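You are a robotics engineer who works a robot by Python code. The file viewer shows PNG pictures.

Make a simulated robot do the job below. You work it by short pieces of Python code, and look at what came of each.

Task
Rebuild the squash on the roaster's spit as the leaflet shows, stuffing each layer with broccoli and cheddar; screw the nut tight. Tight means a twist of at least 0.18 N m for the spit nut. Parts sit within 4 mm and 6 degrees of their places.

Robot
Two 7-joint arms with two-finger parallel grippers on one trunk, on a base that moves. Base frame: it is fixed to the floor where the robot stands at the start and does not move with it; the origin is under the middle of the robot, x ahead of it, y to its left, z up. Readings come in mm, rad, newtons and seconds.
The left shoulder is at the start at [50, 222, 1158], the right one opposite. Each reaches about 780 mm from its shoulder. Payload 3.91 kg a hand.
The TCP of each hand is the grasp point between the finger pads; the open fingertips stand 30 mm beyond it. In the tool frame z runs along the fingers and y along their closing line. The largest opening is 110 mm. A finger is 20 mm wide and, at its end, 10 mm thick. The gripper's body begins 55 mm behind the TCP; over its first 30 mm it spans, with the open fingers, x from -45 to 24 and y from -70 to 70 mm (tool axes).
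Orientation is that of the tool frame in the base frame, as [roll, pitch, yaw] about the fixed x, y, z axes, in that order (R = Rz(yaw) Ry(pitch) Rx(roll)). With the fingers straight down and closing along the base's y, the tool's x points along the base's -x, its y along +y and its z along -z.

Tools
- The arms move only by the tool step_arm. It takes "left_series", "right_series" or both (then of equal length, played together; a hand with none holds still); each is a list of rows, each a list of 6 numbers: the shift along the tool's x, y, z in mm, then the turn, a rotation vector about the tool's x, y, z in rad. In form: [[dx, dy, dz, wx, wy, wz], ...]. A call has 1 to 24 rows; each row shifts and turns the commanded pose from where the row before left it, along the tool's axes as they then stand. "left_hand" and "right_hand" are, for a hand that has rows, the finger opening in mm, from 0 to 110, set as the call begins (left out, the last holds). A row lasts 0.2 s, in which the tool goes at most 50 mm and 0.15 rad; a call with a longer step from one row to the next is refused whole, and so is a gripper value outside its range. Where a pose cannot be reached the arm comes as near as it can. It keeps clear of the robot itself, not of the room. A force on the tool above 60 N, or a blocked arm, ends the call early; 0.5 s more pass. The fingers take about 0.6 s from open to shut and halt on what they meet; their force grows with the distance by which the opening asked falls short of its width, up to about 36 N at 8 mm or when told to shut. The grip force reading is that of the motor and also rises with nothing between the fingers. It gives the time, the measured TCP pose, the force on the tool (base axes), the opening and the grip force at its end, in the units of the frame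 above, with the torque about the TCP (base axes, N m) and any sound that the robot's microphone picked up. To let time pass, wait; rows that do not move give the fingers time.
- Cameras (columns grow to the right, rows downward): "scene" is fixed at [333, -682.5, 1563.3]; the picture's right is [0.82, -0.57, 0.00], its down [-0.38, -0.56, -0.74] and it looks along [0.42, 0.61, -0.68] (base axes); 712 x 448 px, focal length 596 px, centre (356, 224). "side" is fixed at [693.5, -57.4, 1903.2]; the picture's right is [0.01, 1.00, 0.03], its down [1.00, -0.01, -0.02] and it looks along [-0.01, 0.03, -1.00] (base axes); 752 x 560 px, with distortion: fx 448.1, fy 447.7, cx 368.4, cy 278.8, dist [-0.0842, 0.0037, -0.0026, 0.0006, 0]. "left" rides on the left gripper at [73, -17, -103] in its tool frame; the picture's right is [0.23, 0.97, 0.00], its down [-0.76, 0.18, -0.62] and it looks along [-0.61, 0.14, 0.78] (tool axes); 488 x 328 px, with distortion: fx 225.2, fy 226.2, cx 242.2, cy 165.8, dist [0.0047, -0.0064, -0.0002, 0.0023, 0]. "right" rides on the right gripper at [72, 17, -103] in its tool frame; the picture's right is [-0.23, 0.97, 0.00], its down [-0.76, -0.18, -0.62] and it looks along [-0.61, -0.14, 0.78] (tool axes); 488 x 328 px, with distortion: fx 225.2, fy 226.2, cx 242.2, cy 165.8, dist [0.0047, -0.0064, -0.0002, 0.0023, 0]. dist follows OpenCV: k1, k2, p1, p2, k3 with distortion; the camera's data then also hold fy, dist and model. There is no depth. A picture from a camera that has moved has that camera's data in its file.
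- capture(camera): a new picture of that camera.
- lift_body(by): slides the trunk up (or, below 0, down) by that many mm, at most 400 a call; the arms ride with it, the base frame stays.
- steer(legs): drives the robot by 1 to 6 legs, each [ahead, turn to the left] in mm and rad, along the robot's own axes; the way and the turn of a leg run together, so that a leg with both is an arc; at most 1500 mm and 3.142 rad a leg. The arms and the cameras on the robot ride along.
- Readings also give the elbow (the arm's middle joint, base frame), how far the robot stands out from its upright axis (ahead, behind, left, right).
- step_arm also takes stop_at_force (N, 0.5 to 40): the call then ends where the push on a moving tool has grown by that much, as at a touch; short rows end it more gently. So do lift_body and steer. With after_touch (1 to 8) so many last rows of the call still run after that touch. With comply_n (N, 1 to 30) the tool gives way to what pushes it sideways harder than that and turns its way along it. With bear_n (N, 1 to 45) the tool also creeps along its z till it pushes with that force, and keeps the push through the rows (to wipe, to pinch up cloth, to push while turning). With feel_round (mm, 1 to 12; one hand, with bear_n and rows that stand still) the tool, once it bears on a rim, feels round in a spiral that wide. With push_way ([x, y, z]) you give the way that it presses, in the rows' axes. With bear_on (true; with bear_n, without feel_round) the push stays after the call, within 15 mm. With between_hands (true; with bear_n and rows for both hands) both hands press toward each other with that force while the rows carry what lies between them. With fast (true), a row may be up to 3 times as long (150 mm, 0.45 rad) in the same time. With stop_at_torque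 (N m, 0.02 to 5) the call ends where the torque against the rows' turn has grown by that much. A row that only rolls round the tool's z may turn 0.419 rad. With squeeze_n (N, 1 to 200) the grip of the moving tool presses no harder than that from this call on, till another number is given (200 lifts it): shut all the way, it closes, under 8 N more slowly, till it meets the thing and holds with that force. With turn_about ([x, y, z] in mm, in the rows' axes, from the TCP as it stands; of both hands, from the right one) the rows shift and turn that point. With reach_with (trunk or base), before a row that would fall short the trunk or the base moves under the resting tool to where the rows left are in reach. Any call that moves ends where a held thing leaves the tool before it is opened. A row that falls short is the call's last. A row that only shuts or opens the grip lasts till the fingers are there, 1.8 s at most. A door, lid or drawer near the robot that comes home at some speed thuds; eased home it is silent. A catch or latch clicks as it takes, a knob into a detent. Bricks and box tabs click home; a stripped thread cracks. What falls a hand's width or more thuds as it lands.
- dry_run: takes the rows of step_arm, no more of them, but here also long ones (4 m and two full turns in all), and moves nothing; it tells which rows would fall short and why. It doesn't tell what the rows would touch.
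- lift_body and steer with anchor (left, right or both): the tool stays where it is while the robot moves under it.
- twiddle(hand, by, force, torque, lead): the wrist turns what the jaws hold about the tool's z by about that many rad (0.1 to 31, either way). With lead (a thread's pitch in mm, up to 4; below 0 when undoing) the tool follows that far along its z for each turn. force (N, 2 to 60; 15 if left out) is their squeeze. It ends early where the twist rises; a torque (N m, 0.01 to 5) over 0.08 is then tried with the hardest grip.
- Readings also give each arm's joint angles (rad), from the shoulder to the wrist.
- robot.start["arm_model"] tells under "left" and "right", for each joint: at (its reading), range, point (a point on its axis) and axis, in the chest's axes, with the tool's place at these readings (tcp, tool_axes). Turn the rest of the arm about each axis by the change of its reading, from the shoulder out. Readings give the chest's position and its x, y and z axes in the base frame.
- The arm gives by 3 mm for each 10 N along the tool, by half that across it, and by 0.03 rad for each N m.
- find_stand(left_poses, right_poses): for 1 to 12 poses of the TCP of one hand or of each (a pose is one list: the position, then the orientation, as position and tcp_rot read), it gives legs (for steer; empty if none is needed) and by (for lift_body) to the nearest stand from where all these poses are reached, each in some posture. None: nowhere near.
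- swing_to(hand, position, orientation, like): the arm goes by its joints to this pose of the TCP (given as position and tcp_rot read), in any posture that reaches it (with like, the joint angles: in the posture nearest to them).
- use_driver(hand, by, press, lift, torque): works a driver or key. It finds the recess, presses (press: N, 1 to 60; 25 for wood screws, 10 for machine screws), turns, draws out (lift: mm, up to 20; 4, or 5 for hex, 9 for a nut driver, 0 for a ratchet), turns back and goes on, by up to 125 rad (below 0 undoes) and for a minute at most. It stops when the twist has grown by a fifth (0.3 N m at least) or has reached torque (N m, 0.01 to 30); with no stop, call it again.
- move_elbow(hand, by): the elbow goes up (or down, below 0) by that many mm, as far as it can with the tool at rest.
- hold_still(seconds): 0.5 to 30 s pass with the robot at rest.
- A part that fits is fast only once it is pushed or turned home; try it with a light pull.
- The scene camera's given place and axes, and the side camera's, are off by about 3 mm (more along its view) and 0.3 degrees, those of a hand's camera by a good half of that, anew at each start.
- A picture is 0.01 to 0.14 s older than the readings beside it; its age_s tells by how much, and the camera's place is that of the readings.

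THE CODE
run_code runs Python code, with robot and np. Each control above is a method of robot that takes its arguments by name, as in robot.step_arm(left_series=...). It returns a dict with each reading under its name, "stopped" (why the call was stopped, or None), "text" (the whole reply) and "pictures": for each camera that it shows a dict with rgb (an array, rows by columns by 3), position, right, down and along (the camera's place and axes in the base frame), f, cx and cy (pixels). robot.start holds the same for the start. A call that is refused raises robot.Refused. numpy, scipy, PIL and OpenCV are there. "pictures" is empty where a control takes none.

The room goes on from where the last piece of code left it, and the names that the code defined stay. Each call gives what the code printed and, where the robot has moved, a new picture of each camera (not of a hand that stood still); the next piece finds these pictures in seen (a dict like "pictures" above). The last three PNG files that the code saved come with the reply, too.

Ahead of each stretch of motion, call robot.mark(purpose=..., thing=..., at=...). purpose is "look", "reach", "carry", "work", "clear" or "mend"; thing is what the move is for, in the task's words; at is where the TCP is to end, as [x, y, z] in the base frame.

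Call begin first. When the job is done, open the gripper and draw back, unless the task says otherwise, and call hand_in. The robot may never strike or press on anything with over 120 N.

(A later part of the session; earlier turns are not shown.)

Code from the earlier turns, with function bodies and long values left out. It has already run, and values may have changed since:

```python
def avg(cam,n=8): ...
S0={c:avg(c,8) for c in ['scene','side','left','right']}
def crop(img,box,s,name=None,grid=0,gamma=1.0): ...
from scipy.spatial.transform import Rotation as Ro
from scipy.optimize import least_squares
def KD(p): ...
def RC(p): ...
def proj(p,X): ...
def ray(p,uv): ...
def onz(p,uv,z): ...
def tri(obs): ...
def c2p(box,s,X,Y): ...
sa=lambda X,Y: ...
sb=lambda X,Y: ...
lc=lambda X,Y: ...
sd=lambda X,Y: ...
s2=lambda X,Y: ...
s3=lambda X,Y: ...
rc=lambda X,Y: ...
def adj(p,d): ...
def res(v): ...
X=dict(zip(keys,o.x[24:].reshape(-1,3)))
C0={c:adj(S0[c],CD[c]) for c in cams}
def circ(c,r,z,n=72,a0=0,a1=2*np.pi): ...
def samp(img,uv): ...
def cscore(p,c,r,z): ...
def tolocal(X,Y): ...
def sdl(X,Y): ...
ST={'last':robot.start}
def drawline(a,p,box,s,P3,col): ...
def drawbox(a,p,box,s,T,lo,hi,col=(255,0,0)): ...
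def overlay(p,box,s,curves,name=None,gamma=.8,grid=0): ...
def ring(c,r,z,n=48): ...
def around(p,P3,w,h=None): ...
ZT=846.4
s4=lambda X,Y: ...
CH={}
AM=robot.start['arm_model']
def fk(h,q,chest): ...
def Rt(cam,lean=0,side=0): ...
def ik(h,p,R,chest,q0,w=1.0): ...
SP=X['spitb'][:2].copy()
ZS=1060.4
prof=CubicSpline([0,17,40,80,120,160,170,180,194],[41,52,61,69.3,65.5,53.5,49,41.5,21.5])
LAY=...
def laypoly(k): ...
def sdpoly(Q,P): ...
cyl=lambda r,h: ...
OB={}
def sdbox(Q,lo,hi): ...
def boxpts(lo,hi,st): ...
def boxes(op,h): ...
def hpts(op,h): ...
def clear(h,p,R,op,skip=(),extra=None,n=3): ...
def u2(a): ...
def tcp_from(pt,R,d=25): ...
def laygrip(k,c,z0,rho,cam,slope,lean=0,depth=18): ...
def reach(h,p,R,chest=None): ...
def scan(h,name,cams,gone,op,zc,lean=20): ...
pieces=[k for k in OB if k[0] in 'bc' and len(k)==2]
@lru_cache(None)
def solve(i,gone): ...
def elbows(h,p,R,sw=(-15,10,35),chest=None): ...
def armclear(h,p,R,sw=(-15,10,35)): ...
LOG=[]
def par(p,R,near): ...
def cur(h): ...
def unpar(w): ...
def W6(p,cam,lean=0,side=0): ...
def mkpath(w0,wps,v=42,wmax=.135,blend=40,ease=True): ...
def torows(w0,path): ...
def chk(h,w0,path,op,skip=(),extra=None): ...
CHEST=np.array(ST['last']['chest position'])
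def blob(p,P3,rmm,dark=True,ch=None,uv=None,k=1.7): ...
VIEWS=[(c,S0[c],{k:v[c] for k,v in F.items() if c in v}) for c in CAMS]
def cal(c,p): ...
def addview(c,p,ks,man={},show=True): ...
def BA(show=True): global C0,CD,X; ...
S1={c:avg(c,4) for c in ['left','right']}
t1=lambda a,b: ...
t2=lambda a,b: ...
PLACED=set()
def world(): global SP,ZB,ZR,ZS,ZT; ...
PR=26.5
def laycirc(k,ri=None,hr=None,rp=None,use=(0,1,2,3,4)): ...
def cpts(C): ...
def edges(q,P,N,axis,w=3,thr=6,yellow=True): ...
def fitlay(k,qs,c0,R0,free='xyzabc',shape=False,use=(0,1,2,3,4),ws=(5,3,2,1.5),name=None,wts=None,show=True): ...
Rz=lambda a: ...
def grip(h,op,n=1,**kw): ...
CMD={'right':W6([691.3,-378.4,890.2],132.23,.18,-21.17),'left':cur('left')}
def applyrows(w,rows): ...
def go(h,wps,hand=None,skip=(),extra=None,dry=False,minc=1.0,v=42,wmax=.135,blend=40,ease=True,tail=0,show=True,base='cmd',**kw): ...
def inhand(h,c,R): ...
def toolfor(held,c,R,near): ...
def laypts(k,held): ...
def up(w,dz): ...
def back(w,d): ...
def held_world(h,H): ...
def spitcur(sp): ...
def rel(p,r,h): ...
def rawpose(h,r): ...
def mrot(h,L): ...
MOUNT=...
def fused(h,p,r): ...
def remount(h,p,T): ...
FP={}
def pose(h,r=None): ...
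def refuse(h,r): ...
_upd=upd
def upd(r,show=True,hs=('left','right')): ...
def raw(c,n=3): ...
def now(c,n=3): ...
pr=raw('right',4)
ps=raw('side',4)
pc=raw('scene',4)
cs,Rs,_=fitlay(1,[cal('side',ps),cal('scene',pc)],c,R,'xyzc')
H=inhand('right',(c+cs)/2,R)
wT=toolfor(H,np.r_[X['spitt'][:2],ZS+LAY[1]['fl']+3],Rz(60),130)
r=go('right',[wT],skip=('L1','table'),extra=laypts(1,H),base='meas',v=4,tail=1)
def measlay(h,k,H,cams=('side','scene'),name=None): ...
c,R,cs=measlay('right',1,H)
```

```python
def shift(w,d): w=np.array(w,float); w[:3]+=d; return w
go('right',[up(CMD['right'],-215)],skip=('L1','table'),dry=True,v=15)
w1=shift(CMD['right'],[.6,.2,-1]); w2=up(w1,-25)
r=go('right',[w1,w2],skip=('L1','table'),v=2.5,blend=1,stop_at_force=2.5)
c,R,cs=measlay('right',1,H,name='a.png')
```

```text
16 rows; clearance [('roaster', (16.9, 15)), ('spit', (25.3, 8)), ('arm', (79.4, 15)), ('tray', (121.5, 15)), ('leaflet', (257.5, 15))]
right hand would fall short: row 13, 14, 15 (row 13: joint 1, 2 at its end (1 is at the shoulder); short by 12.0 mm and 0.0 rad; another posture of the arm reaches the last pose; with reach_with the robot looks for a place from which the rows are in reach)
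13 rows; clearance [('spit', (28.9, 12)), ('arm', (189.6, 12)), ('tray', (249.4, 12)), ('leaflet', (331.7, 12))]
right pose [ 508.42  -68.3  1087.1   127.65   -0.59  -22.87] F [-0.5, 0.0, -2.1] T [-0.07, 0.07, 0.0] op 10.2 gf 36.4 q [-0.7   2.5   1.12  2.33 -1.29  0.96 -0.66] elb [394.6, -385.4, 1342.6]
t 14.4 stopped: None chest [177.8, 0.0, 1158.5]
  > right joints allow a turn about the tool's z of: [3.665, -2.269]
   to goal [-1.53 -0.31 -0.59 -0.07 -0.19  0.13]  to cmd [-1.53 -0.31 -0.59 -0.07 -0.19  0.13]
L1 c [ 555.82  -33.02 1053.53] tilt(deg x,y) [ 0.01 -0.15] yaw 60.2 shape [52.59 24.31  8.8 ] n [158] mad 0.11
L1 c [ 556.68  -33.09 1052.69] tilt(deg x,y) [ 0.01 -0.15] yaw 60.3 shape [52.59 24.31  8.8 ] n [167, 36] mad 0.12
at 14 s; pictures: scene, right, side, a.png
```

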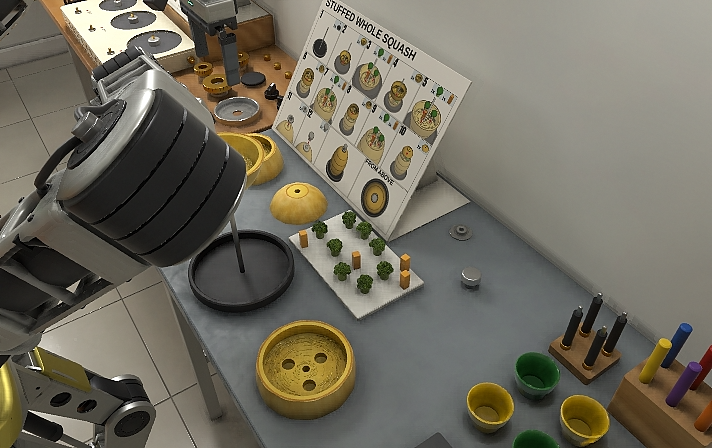

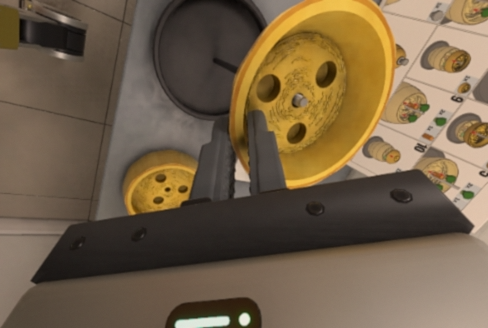

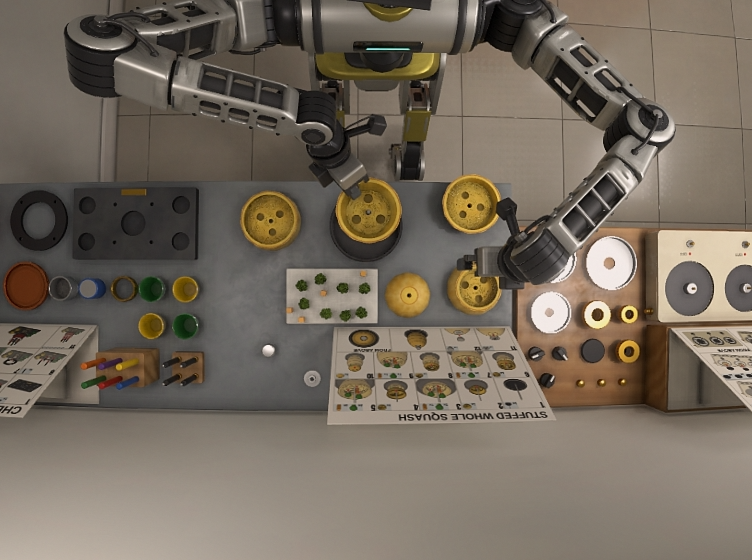

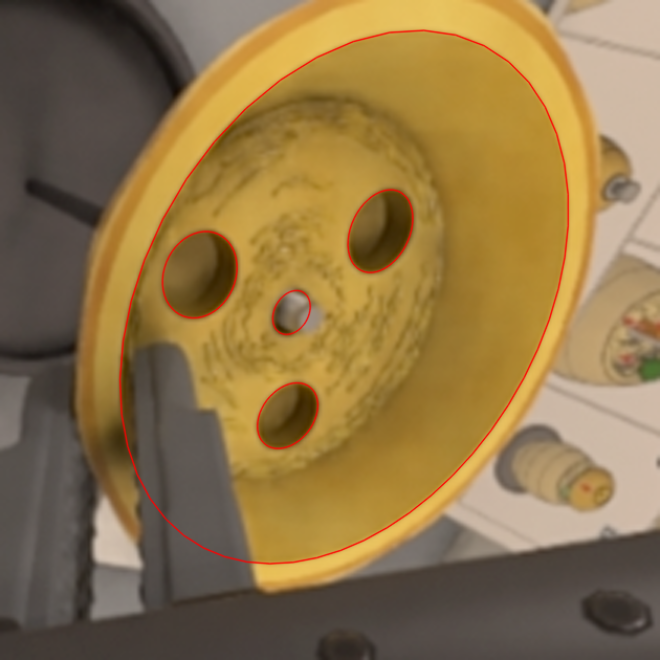

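```python
w2=up(CMD['right'],-120)
go('right',[w2],skip=('L1','table'),v=8,dry=True)
r=go('right',[w2],skip=('L1','table'),v=8,comply_n=2)
c,R,cs=measlay('right',1,H,cams=('side',))
```

```text
17 rows; clearance [('spit', (24.7, 13)), ('arm', (102.6, 16)), ('tray', (154.0, 16)), ('leaflet', (274.5, 16))]
every row is in reach
17 rows; clearance [('spit', (24.7, 13)), ('arm', (102.6, 16)), ('tray', (154.0, 16)), ('leaflet', (274.5, 16))]
right pose [509.7  -67.92 967.3  127.67  -0.51 -22.86] F [-1.2, 0.1, -2.7] T [-0.06, 0.1, 0.03] op 10.2 gf 36.3 q [-1.02  2.58  0.96  2.4  -1.89  0.86 -0.3 ] elb [454.9, -368.3, 1284.5]
t 18.1 stopped: None chest [177.9, -0.1, 1158.5]
  > right joints allow a turn about the tool's z of: [3.316, -2.618]
   to goal [-0.25  0.08 -0.39 -0.05 -0.11  0.14]  to cmd [-0.25  0.08 -0.39 -0.05 -0.11  0.14]
L1 c [557.11 -32.7  933.61] tilt(deg x,y) [ 0.05 -0.01] yaw 60.3 shape [52.59 24.31  8.8 ] n [158] mad 0.12
L1 c [557.35 -32.96 933.61] tilt(deg x,y) [ 0.05 -0.01] yaw 60.1 shape [52.59 24.31  8.8 ] n [159] mad 0.15
at 18 s; pictures: scene, right, side
```

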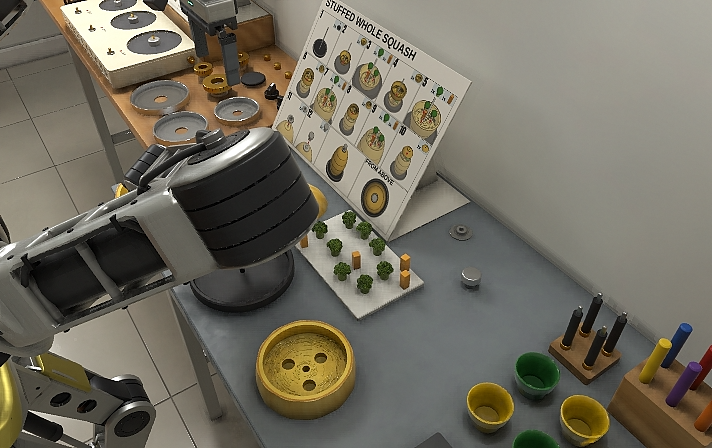

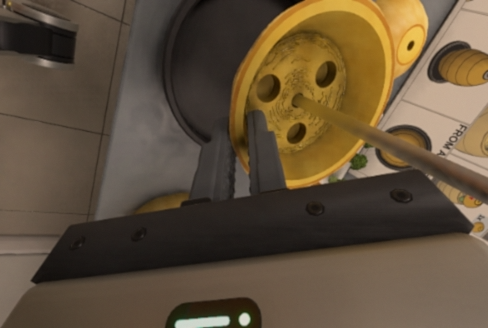

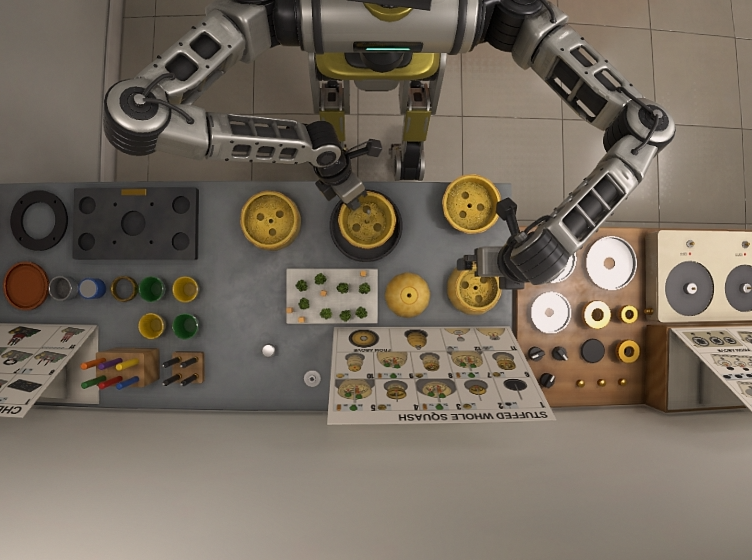

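```python
def lift(by,**kw):
    global CHEST
    z0=ST['last']['chest position'][2]
    r=upd(robot.lift_body(by=by,**kw)); CHEST=np.array(r['chest position'])
    for h in CMD: CMD[h]=up(CMD[h],by) if not r['stopped'] else cur(h)
    return r
r=lift(-62,stop_at_force=5)
print(cur('right')-CMD['right'])
c,R,cs=measlay('right',1,H,cams=('side',))
```

```text
left pose [ 659.91  195.96 1046.3  -180.      0.06   -0.07] F [-0.4, -0.3, 0.4] T [0.01, -0.01, 0.03] op 109.6 gf 0.0 q [ 1.87  0.68 -1.55  1.5  -1.35  1.79 -2.29] elb [460.6, 395.6, 1171.3]
right pose [509.25 -68.75 905.56 127.79  -0.52 -22.93] F [-1.2, 0.7, -2.0] T [-0.09, 0.09, 0.02] op 10.2 gf 35.9 q [-1.05  2.56  1.    2.4  -1.89  0.9  -0.33] elb [459.1, -371.3, 1213.5]
t 22.8 stopped: None chest [177.8, -0.5, 1095.1]
[-0.71 -0.76 -0.13  0.07 -0.11  0.06]
L1 c [556.6  -33.37 871.82] tilt(deg x,y) [0.13 0.04] yaw 60.4 shape [52.59 24.31  8.8 ] n [157] mad 0.14
L1 c [557.52 -32.95 871.82] tilt(deg x,y) [0.13 0.04] yaw 60.8 shape [52.59 24.31  8.8 ] n [159] mad 0.13
at 23 s; pictures: scene, right, left, side
```

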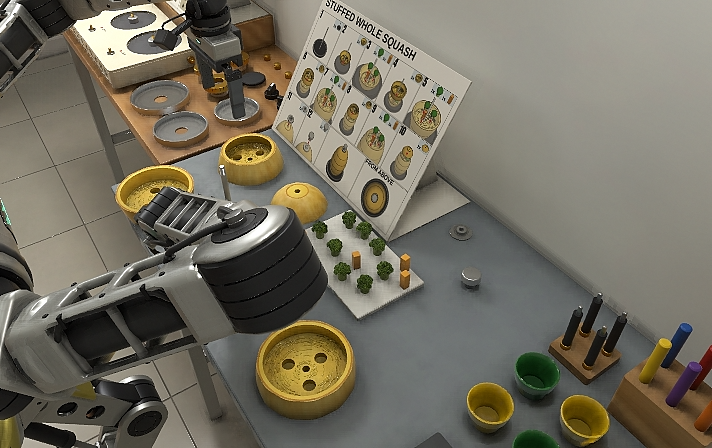

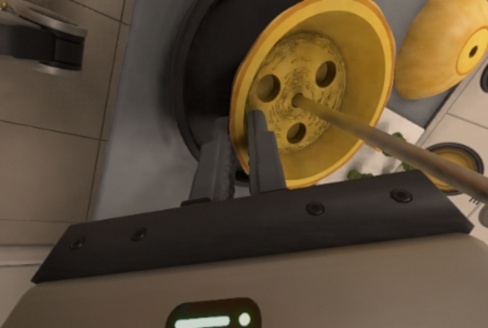

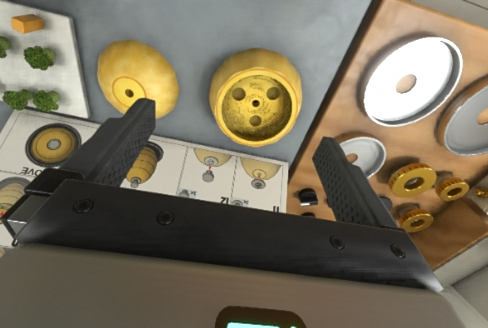

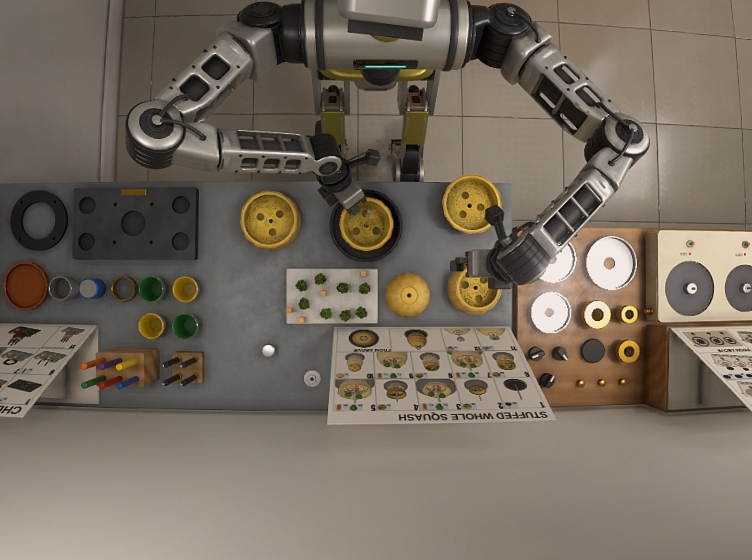

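```python
w2=shift(CMD['right'],[-.4,0,-12])
go('right',[w2],skip=('L1','table'),v=1.5,dry=True)
r=go('right',[w2],skip=('L1','table'),v=1.5,ease=False,stop_at_force=3)
c,R,cs=measlay('right',1,H,cams=('side',))
```

```text
10 rows; clearance [('roaster', (13.7, 9)), ('spit', (24.7, 0)), ('arm', (78.7, 7)), ('tray', (120.1, 9)), ('leaflet', (256.7, 9))]
every row is in reach
9 rows; clearance [('roaster', (13.7, 8)), ('spit', (24.7, 0)), ('arm', (78.7, 7)), ('tray', (120.1, 8)), ('leaflet', (256.7, 8))]
right pose [507.92 -68.29 899.28 127.72  -0.55 -22.88] F [0.6, 0.7, -2.1] T [-0.04, 0.1, 0.01] op 10.2 gf 35.6 q [-1.09  2.56  1.    2.4  -1.93  0.91 -0.3 ] elb [462.5, -372.1, 1205.6]
t 24.8 stopped: stopped in row 7 (right hand): the force on the tool changed by as much as was asked; the commanded pose now lies on the row's line, as far along as the tool got chest [177.8, -0.2, 1098.6]
  > right joints allow a turn about the tool's z of: [3.316, -2.618]
  > stopped in row 7 (right hand): the force on the tool changed by as much as was asked; the commanded pose now lies on the row's line, as far along as the tool got
   to goal [-1.63 -0.3   5.59  0.   -0.15  0.12]  to cmd [0. 0. 0. 0. 0. 0.]
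L1 c [555.29 -32.95 865.42] tilt(deg x,y) [0.21 0.08] yaw 60.4 shape [52.59 24.31  8.8 ] n [156] mad 0.12
L1 c [556.11 -32.91 865.42] tilt(deg x,y) [0.21 0.08] yaw 60.5 shape [52.59 24.31  8.8 ] n [155] mad 0.13
at 25 s; pictures: scene, right, side
```

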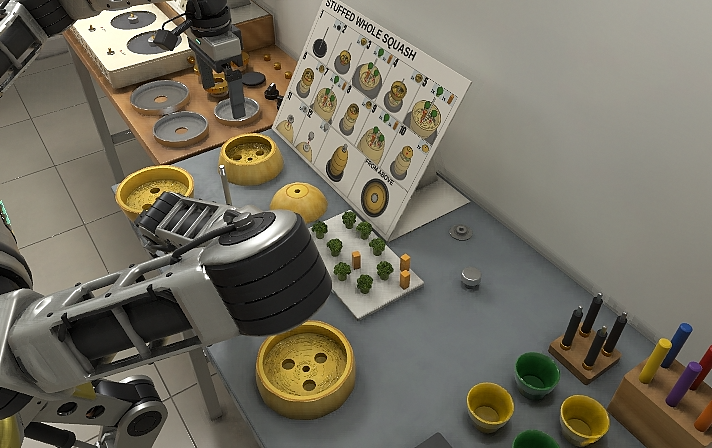

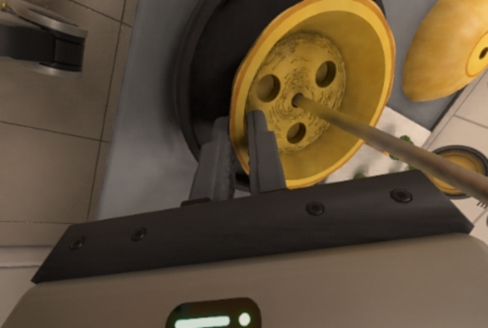

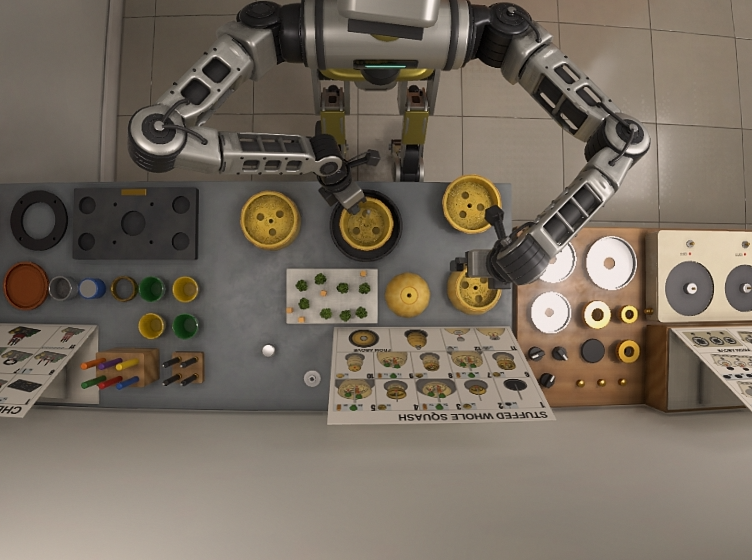

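```python
CHEST=np.array(ST['last']['chest position'])
qA=np.array(ST['last']['right_joint angles']); print(fk('right',qA,CHEST)[0],pose('right')[0])
def ikf(h,w,q0,fix=None):
    p,R=unpar(w); rg=np.array(AM[h]['range']); q0=np.clip(q0,rg[:,0]+.06,rg[:,1]-.06)
    def f(q):
        a,b,_=fk(h,q,CHEST); return np.r_[a-p,300*Ro.from_matrix(b.T@R).as_rotvec(),.1*(q-q0),[] if fix is None else [30*(q[fix[0]]-fix[1])]]
    o=least_squares(f,q0,bounds=(rg[:,0]+.05,rg[:,1]-.05),max_nfev=60); return o.x,np.linalg.norm(o.fun[:6])
def swingsim(h,qa,qb):
    T=[fk(h,qa+(qb-qa)*t,CHEST) for t in np.linspace(0,1,21)]; P=np.array([t[0] for t in T]); a,b=P[0],P[-1]
    s=np.clip((P-a)@(b-a)/max((b-a)@(b-a),1e-6),0,1); dev=np.linalg.norm(P-a-s[:,None]*(b-a),axis=1).max()
    return dev,min(a[2],b[2])-P[:,2].min(),max(np.degrees(np.arccos(-t[1][2,2])) for t in T),P[10]
for st in [(470,-250,1020),(450,-330,1020),(450,-400,1020),(520,-350,1020),(420,-350,980)]:
  for j1 in (-.9,-.5):
    qa,ea=ikf('right',W6(st,150,0,-10),np.array([j1,2.2,.7,2,-1.2,1,-1.5]),(0,j1))
    for g in [(640,-200,990),(560,-300,1000),(500,-380,1020)]:
        for jb in (.8,1.3):
            qb,eb=ikf('right',W6(g,165,20,0),np.array([jb,1,-1.3,2,-1.5,1,-1.5]),(0,jb))
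            if ea<2 and eb<2: d=swingsim('right',qa,qb); print(st,qa,g,qb,np.round(d[:3]),d[3].round())
```

```text
[508.88 -69.24 899.52] [507.92 -68.29 899.28]
(470, -250, 1020) [-0.9   1.77  1.33  2.37 -1.17  1.59 -1.59] (640, -200, 990) [ 1.3   0.75 -0.99  1.96 -1.98  1.92 -1.88] [116.  38.  20.] [ 529. -343.  967.]
(470, -250, 1020) [-0.9   1.77  1.33  2.37 -1.17  1.59 -1.59] (560, -300, 1000) [ 0.95  1.13 -0.53  2.26 -1.84  1.96 -2.02] [70. 11. 20.] [ 495. -344. 1000.]
(470, -250, 1020) [-0.9   1.77  1.33  2.37 -1.17  1.59 -1.59] (560, -300, 1000) [ 1.3   1.26 -0.95  2.25 -1.74  1.78 -1.97] [57.  9. 20.] [ 499. -331. 1001.]
(470, -250, 1020) [-0.9   1.77  1.33  2.37 -1.17  1.59 -1.59] (500, -380, 1020) [ 0.8   1.82 -0.48  2.32 -1.48  1.47 -2.26] [11.  0. 20.] [ 495. -311. 1024.]
(470, -250, 1020) [-0.9   1.77  1.33  2.37 -1.17  1.59 -1.59] (500, -380, 1020) [ 1.3   1.7  -0.9   2.32 -1.54  1.62 -2.26] [ 9.  0. 20.] [ 489. -330. 1028.]
(470, -250, 1020) [-0.5   1.82  0.9   2.37 -1.13  1.5  -1.63] (640, -200, 990) [ 1.3   0.75 -0.99  1.96 -1.98  1.92 -1.88] [99. 31. 20.] [ 538. -324.  972.]
(470, -250, 1020) [-0.5   1.82  0.9   2.37 -1.13  1.5  -1.63] (560, -300, 1000) [ 0.95  1.13 -0.53  2.26 -1.84  1.96 -2.02] [58.  9. 20.] [ 500. -333. 1000.]
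(470, -250, 1020) [-0.5   1.82  0.9   2.37 -1.13  1.5  -1.63] (560, -300, 1000) [ 1.3   1.26 -0.95  2.25 -1.74  1.78 -1.97] [50.  8. 20.] [ 502. -324. 1001.]
(470, -250, 1020) [-0.5   1.82  0.9   2.37 -1.13  1.5  -1.63] (500, -380, 1020) [ 0.8   1.82 -0.48  2.32 -1.48  1.47 -2.26] [ 8.  0. 20.] [ 492. -317. 1024.]
(470, -250, 1020) [-0.5   1.82  0.9   2.37 -1.13  1.5  -1.63] (500, -380, 1020) [ 1.3   1.7  -0.9   2.32 -1.54  1.62 -2.26] [ 7.  0. 20.] [ 487. -333. 1027.]
(450, -330, 1020) [-0.9   1.48  1.39  2.32 -1.2   1.8  -1.87] (640, -200, 990) [ 1.3   0.75 -0.99  1.96 -1.98  1.92 -1.88] [76. 44. 20.] [ 524. -336.  952.]
(450, -330, 1020) [-0.9   1.48  1.39  2.32 -1.2   1.8  -1.87] (560, -300, 1000) [ 0.95  1.13 -0.53  2.26 -1.84  1.96 -2.02] [39. 16. 20.] [ 489. -349.  987.]
(450, -330, 1020) [-0.9   1.48  1.39  2.32 -1.2   1.8  -1.87] (560, -300, 1000) [ 1.3   1.26 -0.95  2.25 -1.74  1.78 -1.97] [24. 12. 20.] [ 497. -329.  991.]
(450, -330, 1020) [-0.9   1.48  1.39  2.32 -1.2   1.8  -1.87] (500, -380, 1020) [ 0.8   1.82 -0.48  2.32 -1.48  1.47 -2.26] [36.  2. 20.] [ 491. -321. 1019.]
(450, -330, 1020) [-0.9   1.48  1.39  2.32 -1.2   1.8  -1.87] (500, -380, 1020) [ 1.3   1.7  -0.9   2.32 -1.54  1.62 -2.26] [25.  2. 20.] [ 488. -332. 1021.]
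(520, -350, 1020) [-0.9   1.65  1.26  2.06 -1.27  1.7  -2.  ] (640, -200, 990) [ 1.3   0.75 -0.99  1.96 -1.98  1.92 -1.88] [88. 58. 20.] [ 540. -375.  939.]
(520, -350, 1020) [-0.9   1.65  1.26  2.06 -1.27  1.7  -2.  ] (560, -300, 1000) [ 0.95  1.13 -0.53  2.26 -1.84  1.96 -2.02] [49. 20. 20.] [ 510. -382.  985.]
(520, -350, 1020) [-0.9   1.65  1.26  2.06 -1.27  1.7  -2.  ] (560, -300, 1000) [ 1.3   1.26 -0.95  2.25 -1.74  1.78 -1.97] [35. 16. 20.] [ 519. -367.  989.]
(520, -350, 1020) [-0.9   1.65  1.26  2.06 -1.27  1.7  -2.  ] (500, -380, 1020) [ 0.8   1.82 -0.48  2.32 -1.48  1.47 -2.26] [ 6.  0. 20.] [ 520. -353. 1025.]
(520, -350, 1020) [-0.9   1.65  1.26  2.06 -1.27  1.7  -2.  ] (500, -380, 1020) [ 1.3   1.7  -0.9   2.32 -1.54  1.62 -2.26] [ 8.  0. 20.] [ 512. -368. 1027.]
(520, -350, 1020) [-0.5   1.67  0.84  2.06 -1.25  1.66 -2.02] (640, -200, 990) [ 1.3   0.75 -0.99  1.96 -1.98  1.92 -1.88] [77. 49. 20.] [ 553. -354.  945.]
(520, -350, 1020) [-0.5   1.67  0.84  2.06 -1.25  1.66 -2.02] (560, -300, 1000) [ 0.95  1.13 -0.53  2.26 -1.84  1.96 -2.02] [40. 18. 20.] [ 516. -370.  985.]
(520, -350, 1020) [-0.5   1.67  0.84  2.06 -1.25  1.66 -2.02] (560, -300, 1000) [ 1.3   1.26 -0.95  2.25 -1.74  1.78 -1.97] [33. 15. 20.] [ 522. -359.  989.]
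(520, -350, 1020) [-0.5   1.67  0.84  2.06 -1.25  1.66 -2.02] (500, -380, 1020) [ 0.8   1.82 -0.48  2.32 -1.48  1.47 -2.26] [ 4.  0. 20.] [ 516. -360. 1023.]
(520, -350, 1020) [-0.5   1.67  0.84  2.06 -1.25  1.66 -2.02] (500, -380, 1020) [ 1.3   1.7  -0.9   2.32 -1.54  1.62 -2.26] [ 5.  0. 20.] [ 509. -372. 1024.]
at 25 s; pictures: none, as the robot has not moved
```

```python
def place_layer(k,c,R):
    OB['L%d'%k]=(np.r_[c[:2],c[2]-LAY[k]['fl']],laypoly(k)); PLACED.add('L%d'%k); LAY[k]['pose']=(c.copy(),R.copy())
def laypoly(k):
    hh=(LAY[k]['fl']+LAY[k]['hr']) if k<5 else 34
    z=np.linspace(0,1,6); P=[(0,0)]+[(float(prof(40*(k-1)+t*(40 if k<5 else 34))),t*hh) for t in z]
    if k<5: L=LAY[k]; P+=[(L['ri'],hh),(L['rf'],L['fl']),(0,L['fl'])]
    else: P+=[(0,34)]
    return np.array(P,float)
place_layer(1,(c+cs)/2,R)
robot.mark(purpose='clear',thing='bottom squash layer',at=[480,-200,1040])
r=grip('right',23)
c,R,cs=measlay('right',1,H,cams=('side',))
w1=back(CMD['right'],50); w2=W6([480,-200,985],150,8,-8)
go('right',[w1,w2],dry=True,blend=25)
r=go('right',[w1,w2],blend=25,v=36)
r=lift(60)
```

```text
right pose [508.28 -68.09 899.32 127.74  -0.59 -22.97] F [0.1, 0.3, -0.1] T [0.04, 0.01, 0.0] op 23.5 gf 0.0 q [-1.09  2.56  1.    2.4  -1.94  0.91 -0.3 ] elb [462.5, -372.1, 1205.6]
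t 25.3 stopped: None chest [177.7, -0.2, 1098.7]
  > right joints allow a turn about the tool's z of: [3.316, -2.618]
L1 c [555.47 -32.81 865.12] tilt(deg x,y) [ 0.03 -0.24] yaw 60.3 shape [52.59 24.31  8.8 ] n [152] mad 0.1
L1 c [556.36 -32.87 865.12] tilt(deg x,y) [ 0.03 -0.24] yaw 60.2 shape [52.59 24.31  8.8 ] n [156] mad 0.15
7 rows; clearance [('L1', (6.0, 0)), ('roaster', (18.1, 0)), ('spit', (30.0, 0)), ('table', (38.8, 0)), ('arm', (88.6, 0))]
every row is in reach
7 rows; clearance [('L1', (5.9, 0)), ('roaster', (17.1, 0)), ('spit', (29.5, 0)), ('table', (37.8, 0)), ('arm', (87.9, 0))]
right pose [ 481.95 -202.31  982.84  149.92    7.92   -8.25] F [0.0, 0.3, 0.0] T [0.0, 0.01, -0.02] op 23.5 gf 0.1 q [-0.69  2.07  0.97  2.47 -1.34  1.3  -1.33] elb [336.9, -476.0, 1208.8]
t 27.8 stopped: None chest [178.1, -0.1, 1096.2]
  > right joints allow a turn about the tool's z of: [4.538, -1.571]
   to goal [ 1.95 -2.31 -2.16 -0.08 -0.08 -0.25]  to cmd [ 1.95 -2.31 -2.16 -0.08 -0.08 -0.25]
left pose [ 659.8   195.56 1106.46 -179.97    0.06   -0.15] F [-0.2, 0.4, 0.4] T [0.04, 0.03, -0.02] op 109.6 gf 0.0 q [ 1.87  0.68 -1.55  1.5  -1.35  1.79 -2.29] elb [459.2, 392.4, 1230.5]
right pose [ 480.99 -201.24 1041.79  149.92    7.98   -8.26] F [1.4, 0.2, -0.5] T [0.03, 0.0, -0.03] op 23.5 gf 0.0 q [-0.71  2.06  0.99  2.47 -1.35  1.3  -1.32] elb [338.8, -477.8, 1267.9]
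t 29.1 stopped: None chest [177.1, -1.0, 1155.7]
at 29 s; pictures: scene, right, left, side
```

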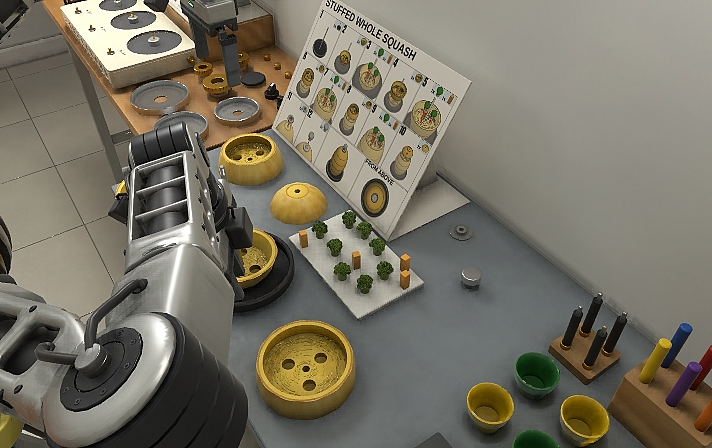

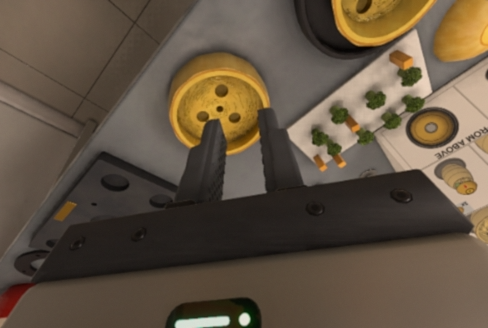

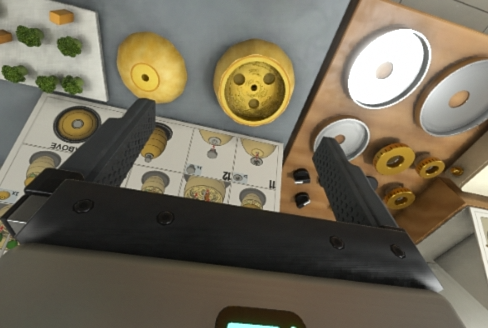

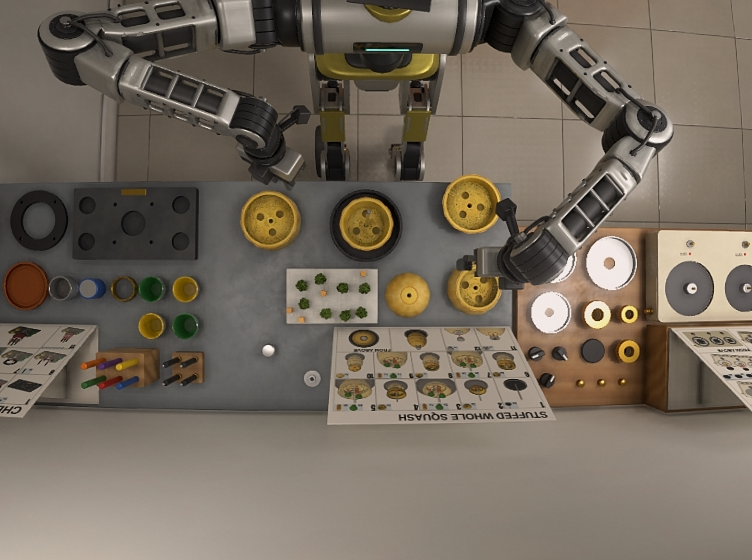

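```python
qA=np.array(ST['last']['right_joint angles'])
cL,RL,_=fitlay(1,[now('side',6)],cs,R,'xyc',use=(1,2,3,4))
for g in [(660,-170,1000),(640,-200,1010),(690,-135,980)]:
    for jb in (1.5,1.8,2.0):
        w=W6(g,169,20,0); qb,eb=ikf('right',w,np.array([jb,.7,-1.6,2,-1.5,1,-1.5]),(0,jb)); d=swingsim('right',qA,qb)
        cl=min((clear('right',*fk('right',qA+(qb-qA)*t,CHEST)[:2],23,n=1)[0] for t in np.linspace(0,1,15)),key=lambda x:x[1])
        print(g,qb,round(eb,1),np.round(d[:3]),d[3].round(),cl,fk('right',qb,CHEST)[2][3].round())
```

```text
L1 c [556.41 -32.87 865.12] tilt(deg x,y) [ 0.03 -0.24] yaw 60.6 shape [52.59 24.31  8.8 ] n [157] mad 0.13
(660, -170, 1000) [ 1.5   0.74 -1.41  1.89 -1.92  1.61 -1.83] 0.0 [141.  21.  21.] [ 557. -326. 1005.] ('table', 104.6) [ 460. -409. 1143.]
(660, -170, 1000) [ 1.8   0.74 -1.78  1.89 -1.77  1.39 -1.77] 0.0 [122.  17.  26.] [ 561. -295. 1003.] ('tray', 106.7) [ 456. -408. 1205.]
(660, -170, 1000) [ 2.    0.68 -2.03  1.89 -1.66  1.23 -1.75] 0.0 [107.  17.  31.] [ 563. -266. 1003.] ('tray', 106.0) [ 451. -397. 1249.]
(640, -200, 1010) [ 1.5   0.86 -1.37  1.99 -1.89  1.63 -1.86] 0.0 [131.  18.  20.] [ 545. -328. 1016.] ('table', 117.7) [ 436. -436. 1145.]
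(640, -200, 1010) [ 1.8   0.86 -1.73  1.99 -1.77  1.43 -1.81] 0.0 [115.  16.  24.] [ 548. -304. 1013.] ('table', 119.0) [ 431. -437. 1200.]
(640, -200, 1010) [ 2.    0.82 -1.98  1.99 -1.69  1.29 -1.78] 0.0 [104.  16.  27.] [ 551. -282. 1011.] ('table', 119.2) [ 426. -429. 1238.]
(690, -135, 980) [ 1.5   0.59 -1.47  1.72 -1.96  1.55 -1.83] 0.0 [156.  24.  23.] [ 575. -326.  988.] ('spit', 32.6) [ 484. -373. 1140.]
(690, -135, 980) [ 1.8   0.57 -1.86  1.72 -1.75  1.3  -1.76] 0.0 [130.  20.  30.] [ 579. -284.  986.] ('spit', 31.5) [ 482. -368. 1210.]
(690, -135, 980) [ 2.    0.49 -2.13  1.72 -1.6   1.11 -1.74] 0.0 [111.  22.  36.] [ 581. -244.  987.] ('spit', 17.9) [ 477. -349. 1259.]
at 29 s; pictures: none, as the robot has not moved
```

```python
LAY[1]['pose']=(np.array([556.2,-32.85,865.1]),Rz(60.4))
w=W6([660,-170,1000],169,20,0); qb,_=ikf('right',w,np.array([1.8,.7,-1.6,2,-1.5,1,-1.5]),(0,1.8))
def piecew(xy,z,cam,lean,d=25,dx=0): R=Rt(cam,lean); return W6(tcp_from(np.r_[xy,z],R,d)-R[:,0]*dx,cam,lean,0)
wG=piecew(OB['c2'][0][:2],ZT+25,169,20)
robot.mark(purpose='reach',thing='cheddar',at=list(wG[:3]))
r=upd(robot.swing_to(hand='right',position=list(w[:3]),orientation=list(Ro.from_matrix(unpar(w)[1]).as_euler('xyz')),like=[float(x) for x in qb]),True,('right',))
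CMD['right']=w
print(cur('right')-w)
```

```text
right pose [ 660.59 -170.32 1000.21  169.11   19.9    -0.05] F [0.3, 0.4, 0.1] T [-0.03, 0.03, -0.05] op 23.5 gf 0.1 q [ 1.75  0.75 -1.73  1.89 -1.79  1.41 -1.78] elb [453.3, -413.2, 1197.5]
t 34.2 stopped: None chest [177.3, 0.5, 1158.9]
[ 0.59 -0.32  0.21  0.11 -0.1  -0.05]
at 34 s; pictures: scene, right, side
```

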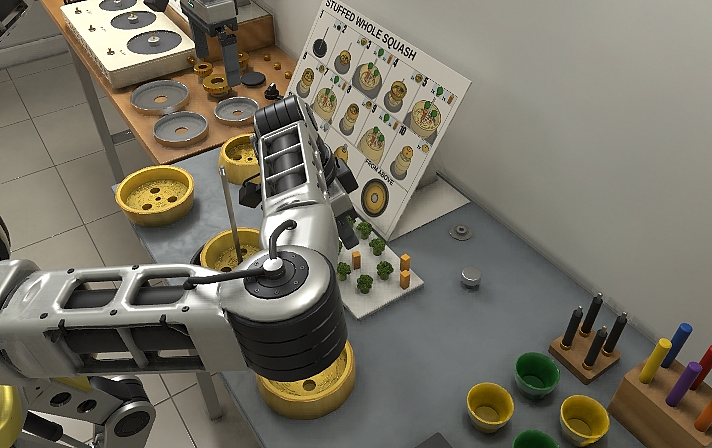

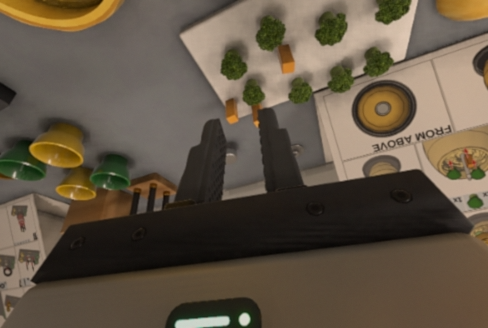

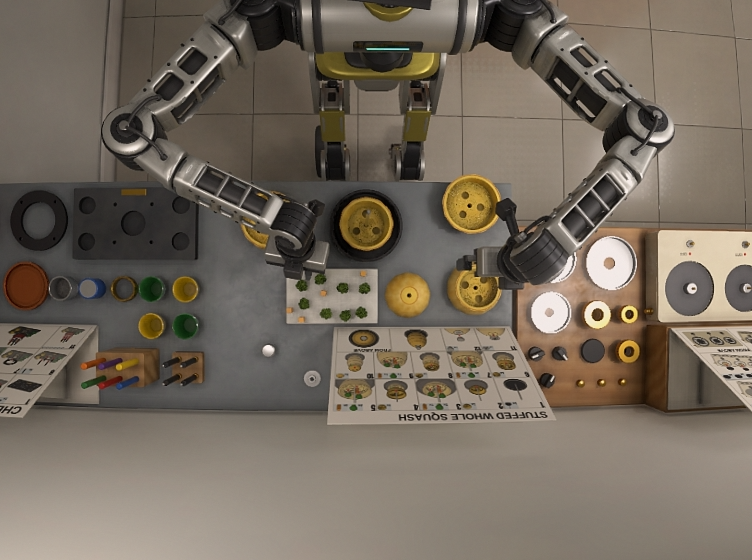

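```python
TV=[raw('right',4)]
wG=piecew(OB['c2'][0][:2],ZT+23,169,20); wH=up(wG,24)
r=go('right',[up(wG,60),wH],hand=21,v=30,blend=25)
TV.append(raw('right',4))
def chbox(xy,yaw,z0,R=None,s=5.5,hh=32):
    R=Rz(yaw) if R is None else R; o=np.r_[xy,z0]; sq=np.array([[1,1],[-1,1],[-1,-1],[1,-1],[1,1]])*s
    return [o+np.c_[sq,np.full(5,z)]@R.T for z in (0,hh)]+[o+np.array([[*v,0],[*v,hh]])@R.T for v in sq[:4]]
def brocur(o,R=np.eye(3)): return [o+ring((0,0),6.8,0)@R.T,o+ring((0,0),13,21)@R.T]
def traycur():
    C=[]
    for k,(o,P) in OB.items():
        if k in PLACED or k not in pieces: continue
        C+=chbox(o[:2],CH[int(k[1])][1],o[2]) if k[0]=='c' else brocur(o)
    return C
overlay(cal('right',TV[0]),(200,0,420,135),6,traycur(),'a.png',gamma=.7)
overlay(cal('right',TV[1]),(150,0,400,150),6,traycur(),'b.png',gamma=.7)
```

```text
6 rows; clearance [('c2', (8.8, 5)), ('b6', (16.3, 5)), ('b4', (17.7, 5)), ('b8', (22.9, 5)), ('spit', (29.7, 3))]
right pose [ 704.51 -129.86  915.17  169.09   19.86   -0.08] F [-0.8, 0.6, -0.5] T [0.01, -0.04, 0.04] op 21.5 gf 0.1 q [ 1.58  0.54 -1.79  1.62 -1.92  1.26 -1.77] elb [491.3, -358.0, 1153.8]
t 35.8 stopped: None chest [177.3, 0.6, 1158.8]
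  > right joints allow a turn about the tool's z of: [5.411, -1.222]
   to goal [-0.51  0.36 -0.81  0.09 -0.14 -0.08]  to cmd [-0.51  0.36 -0.81  0.09 -0.14 -0.08]
at 36 s; pictures: scene, right, side, a.png, b.png
```

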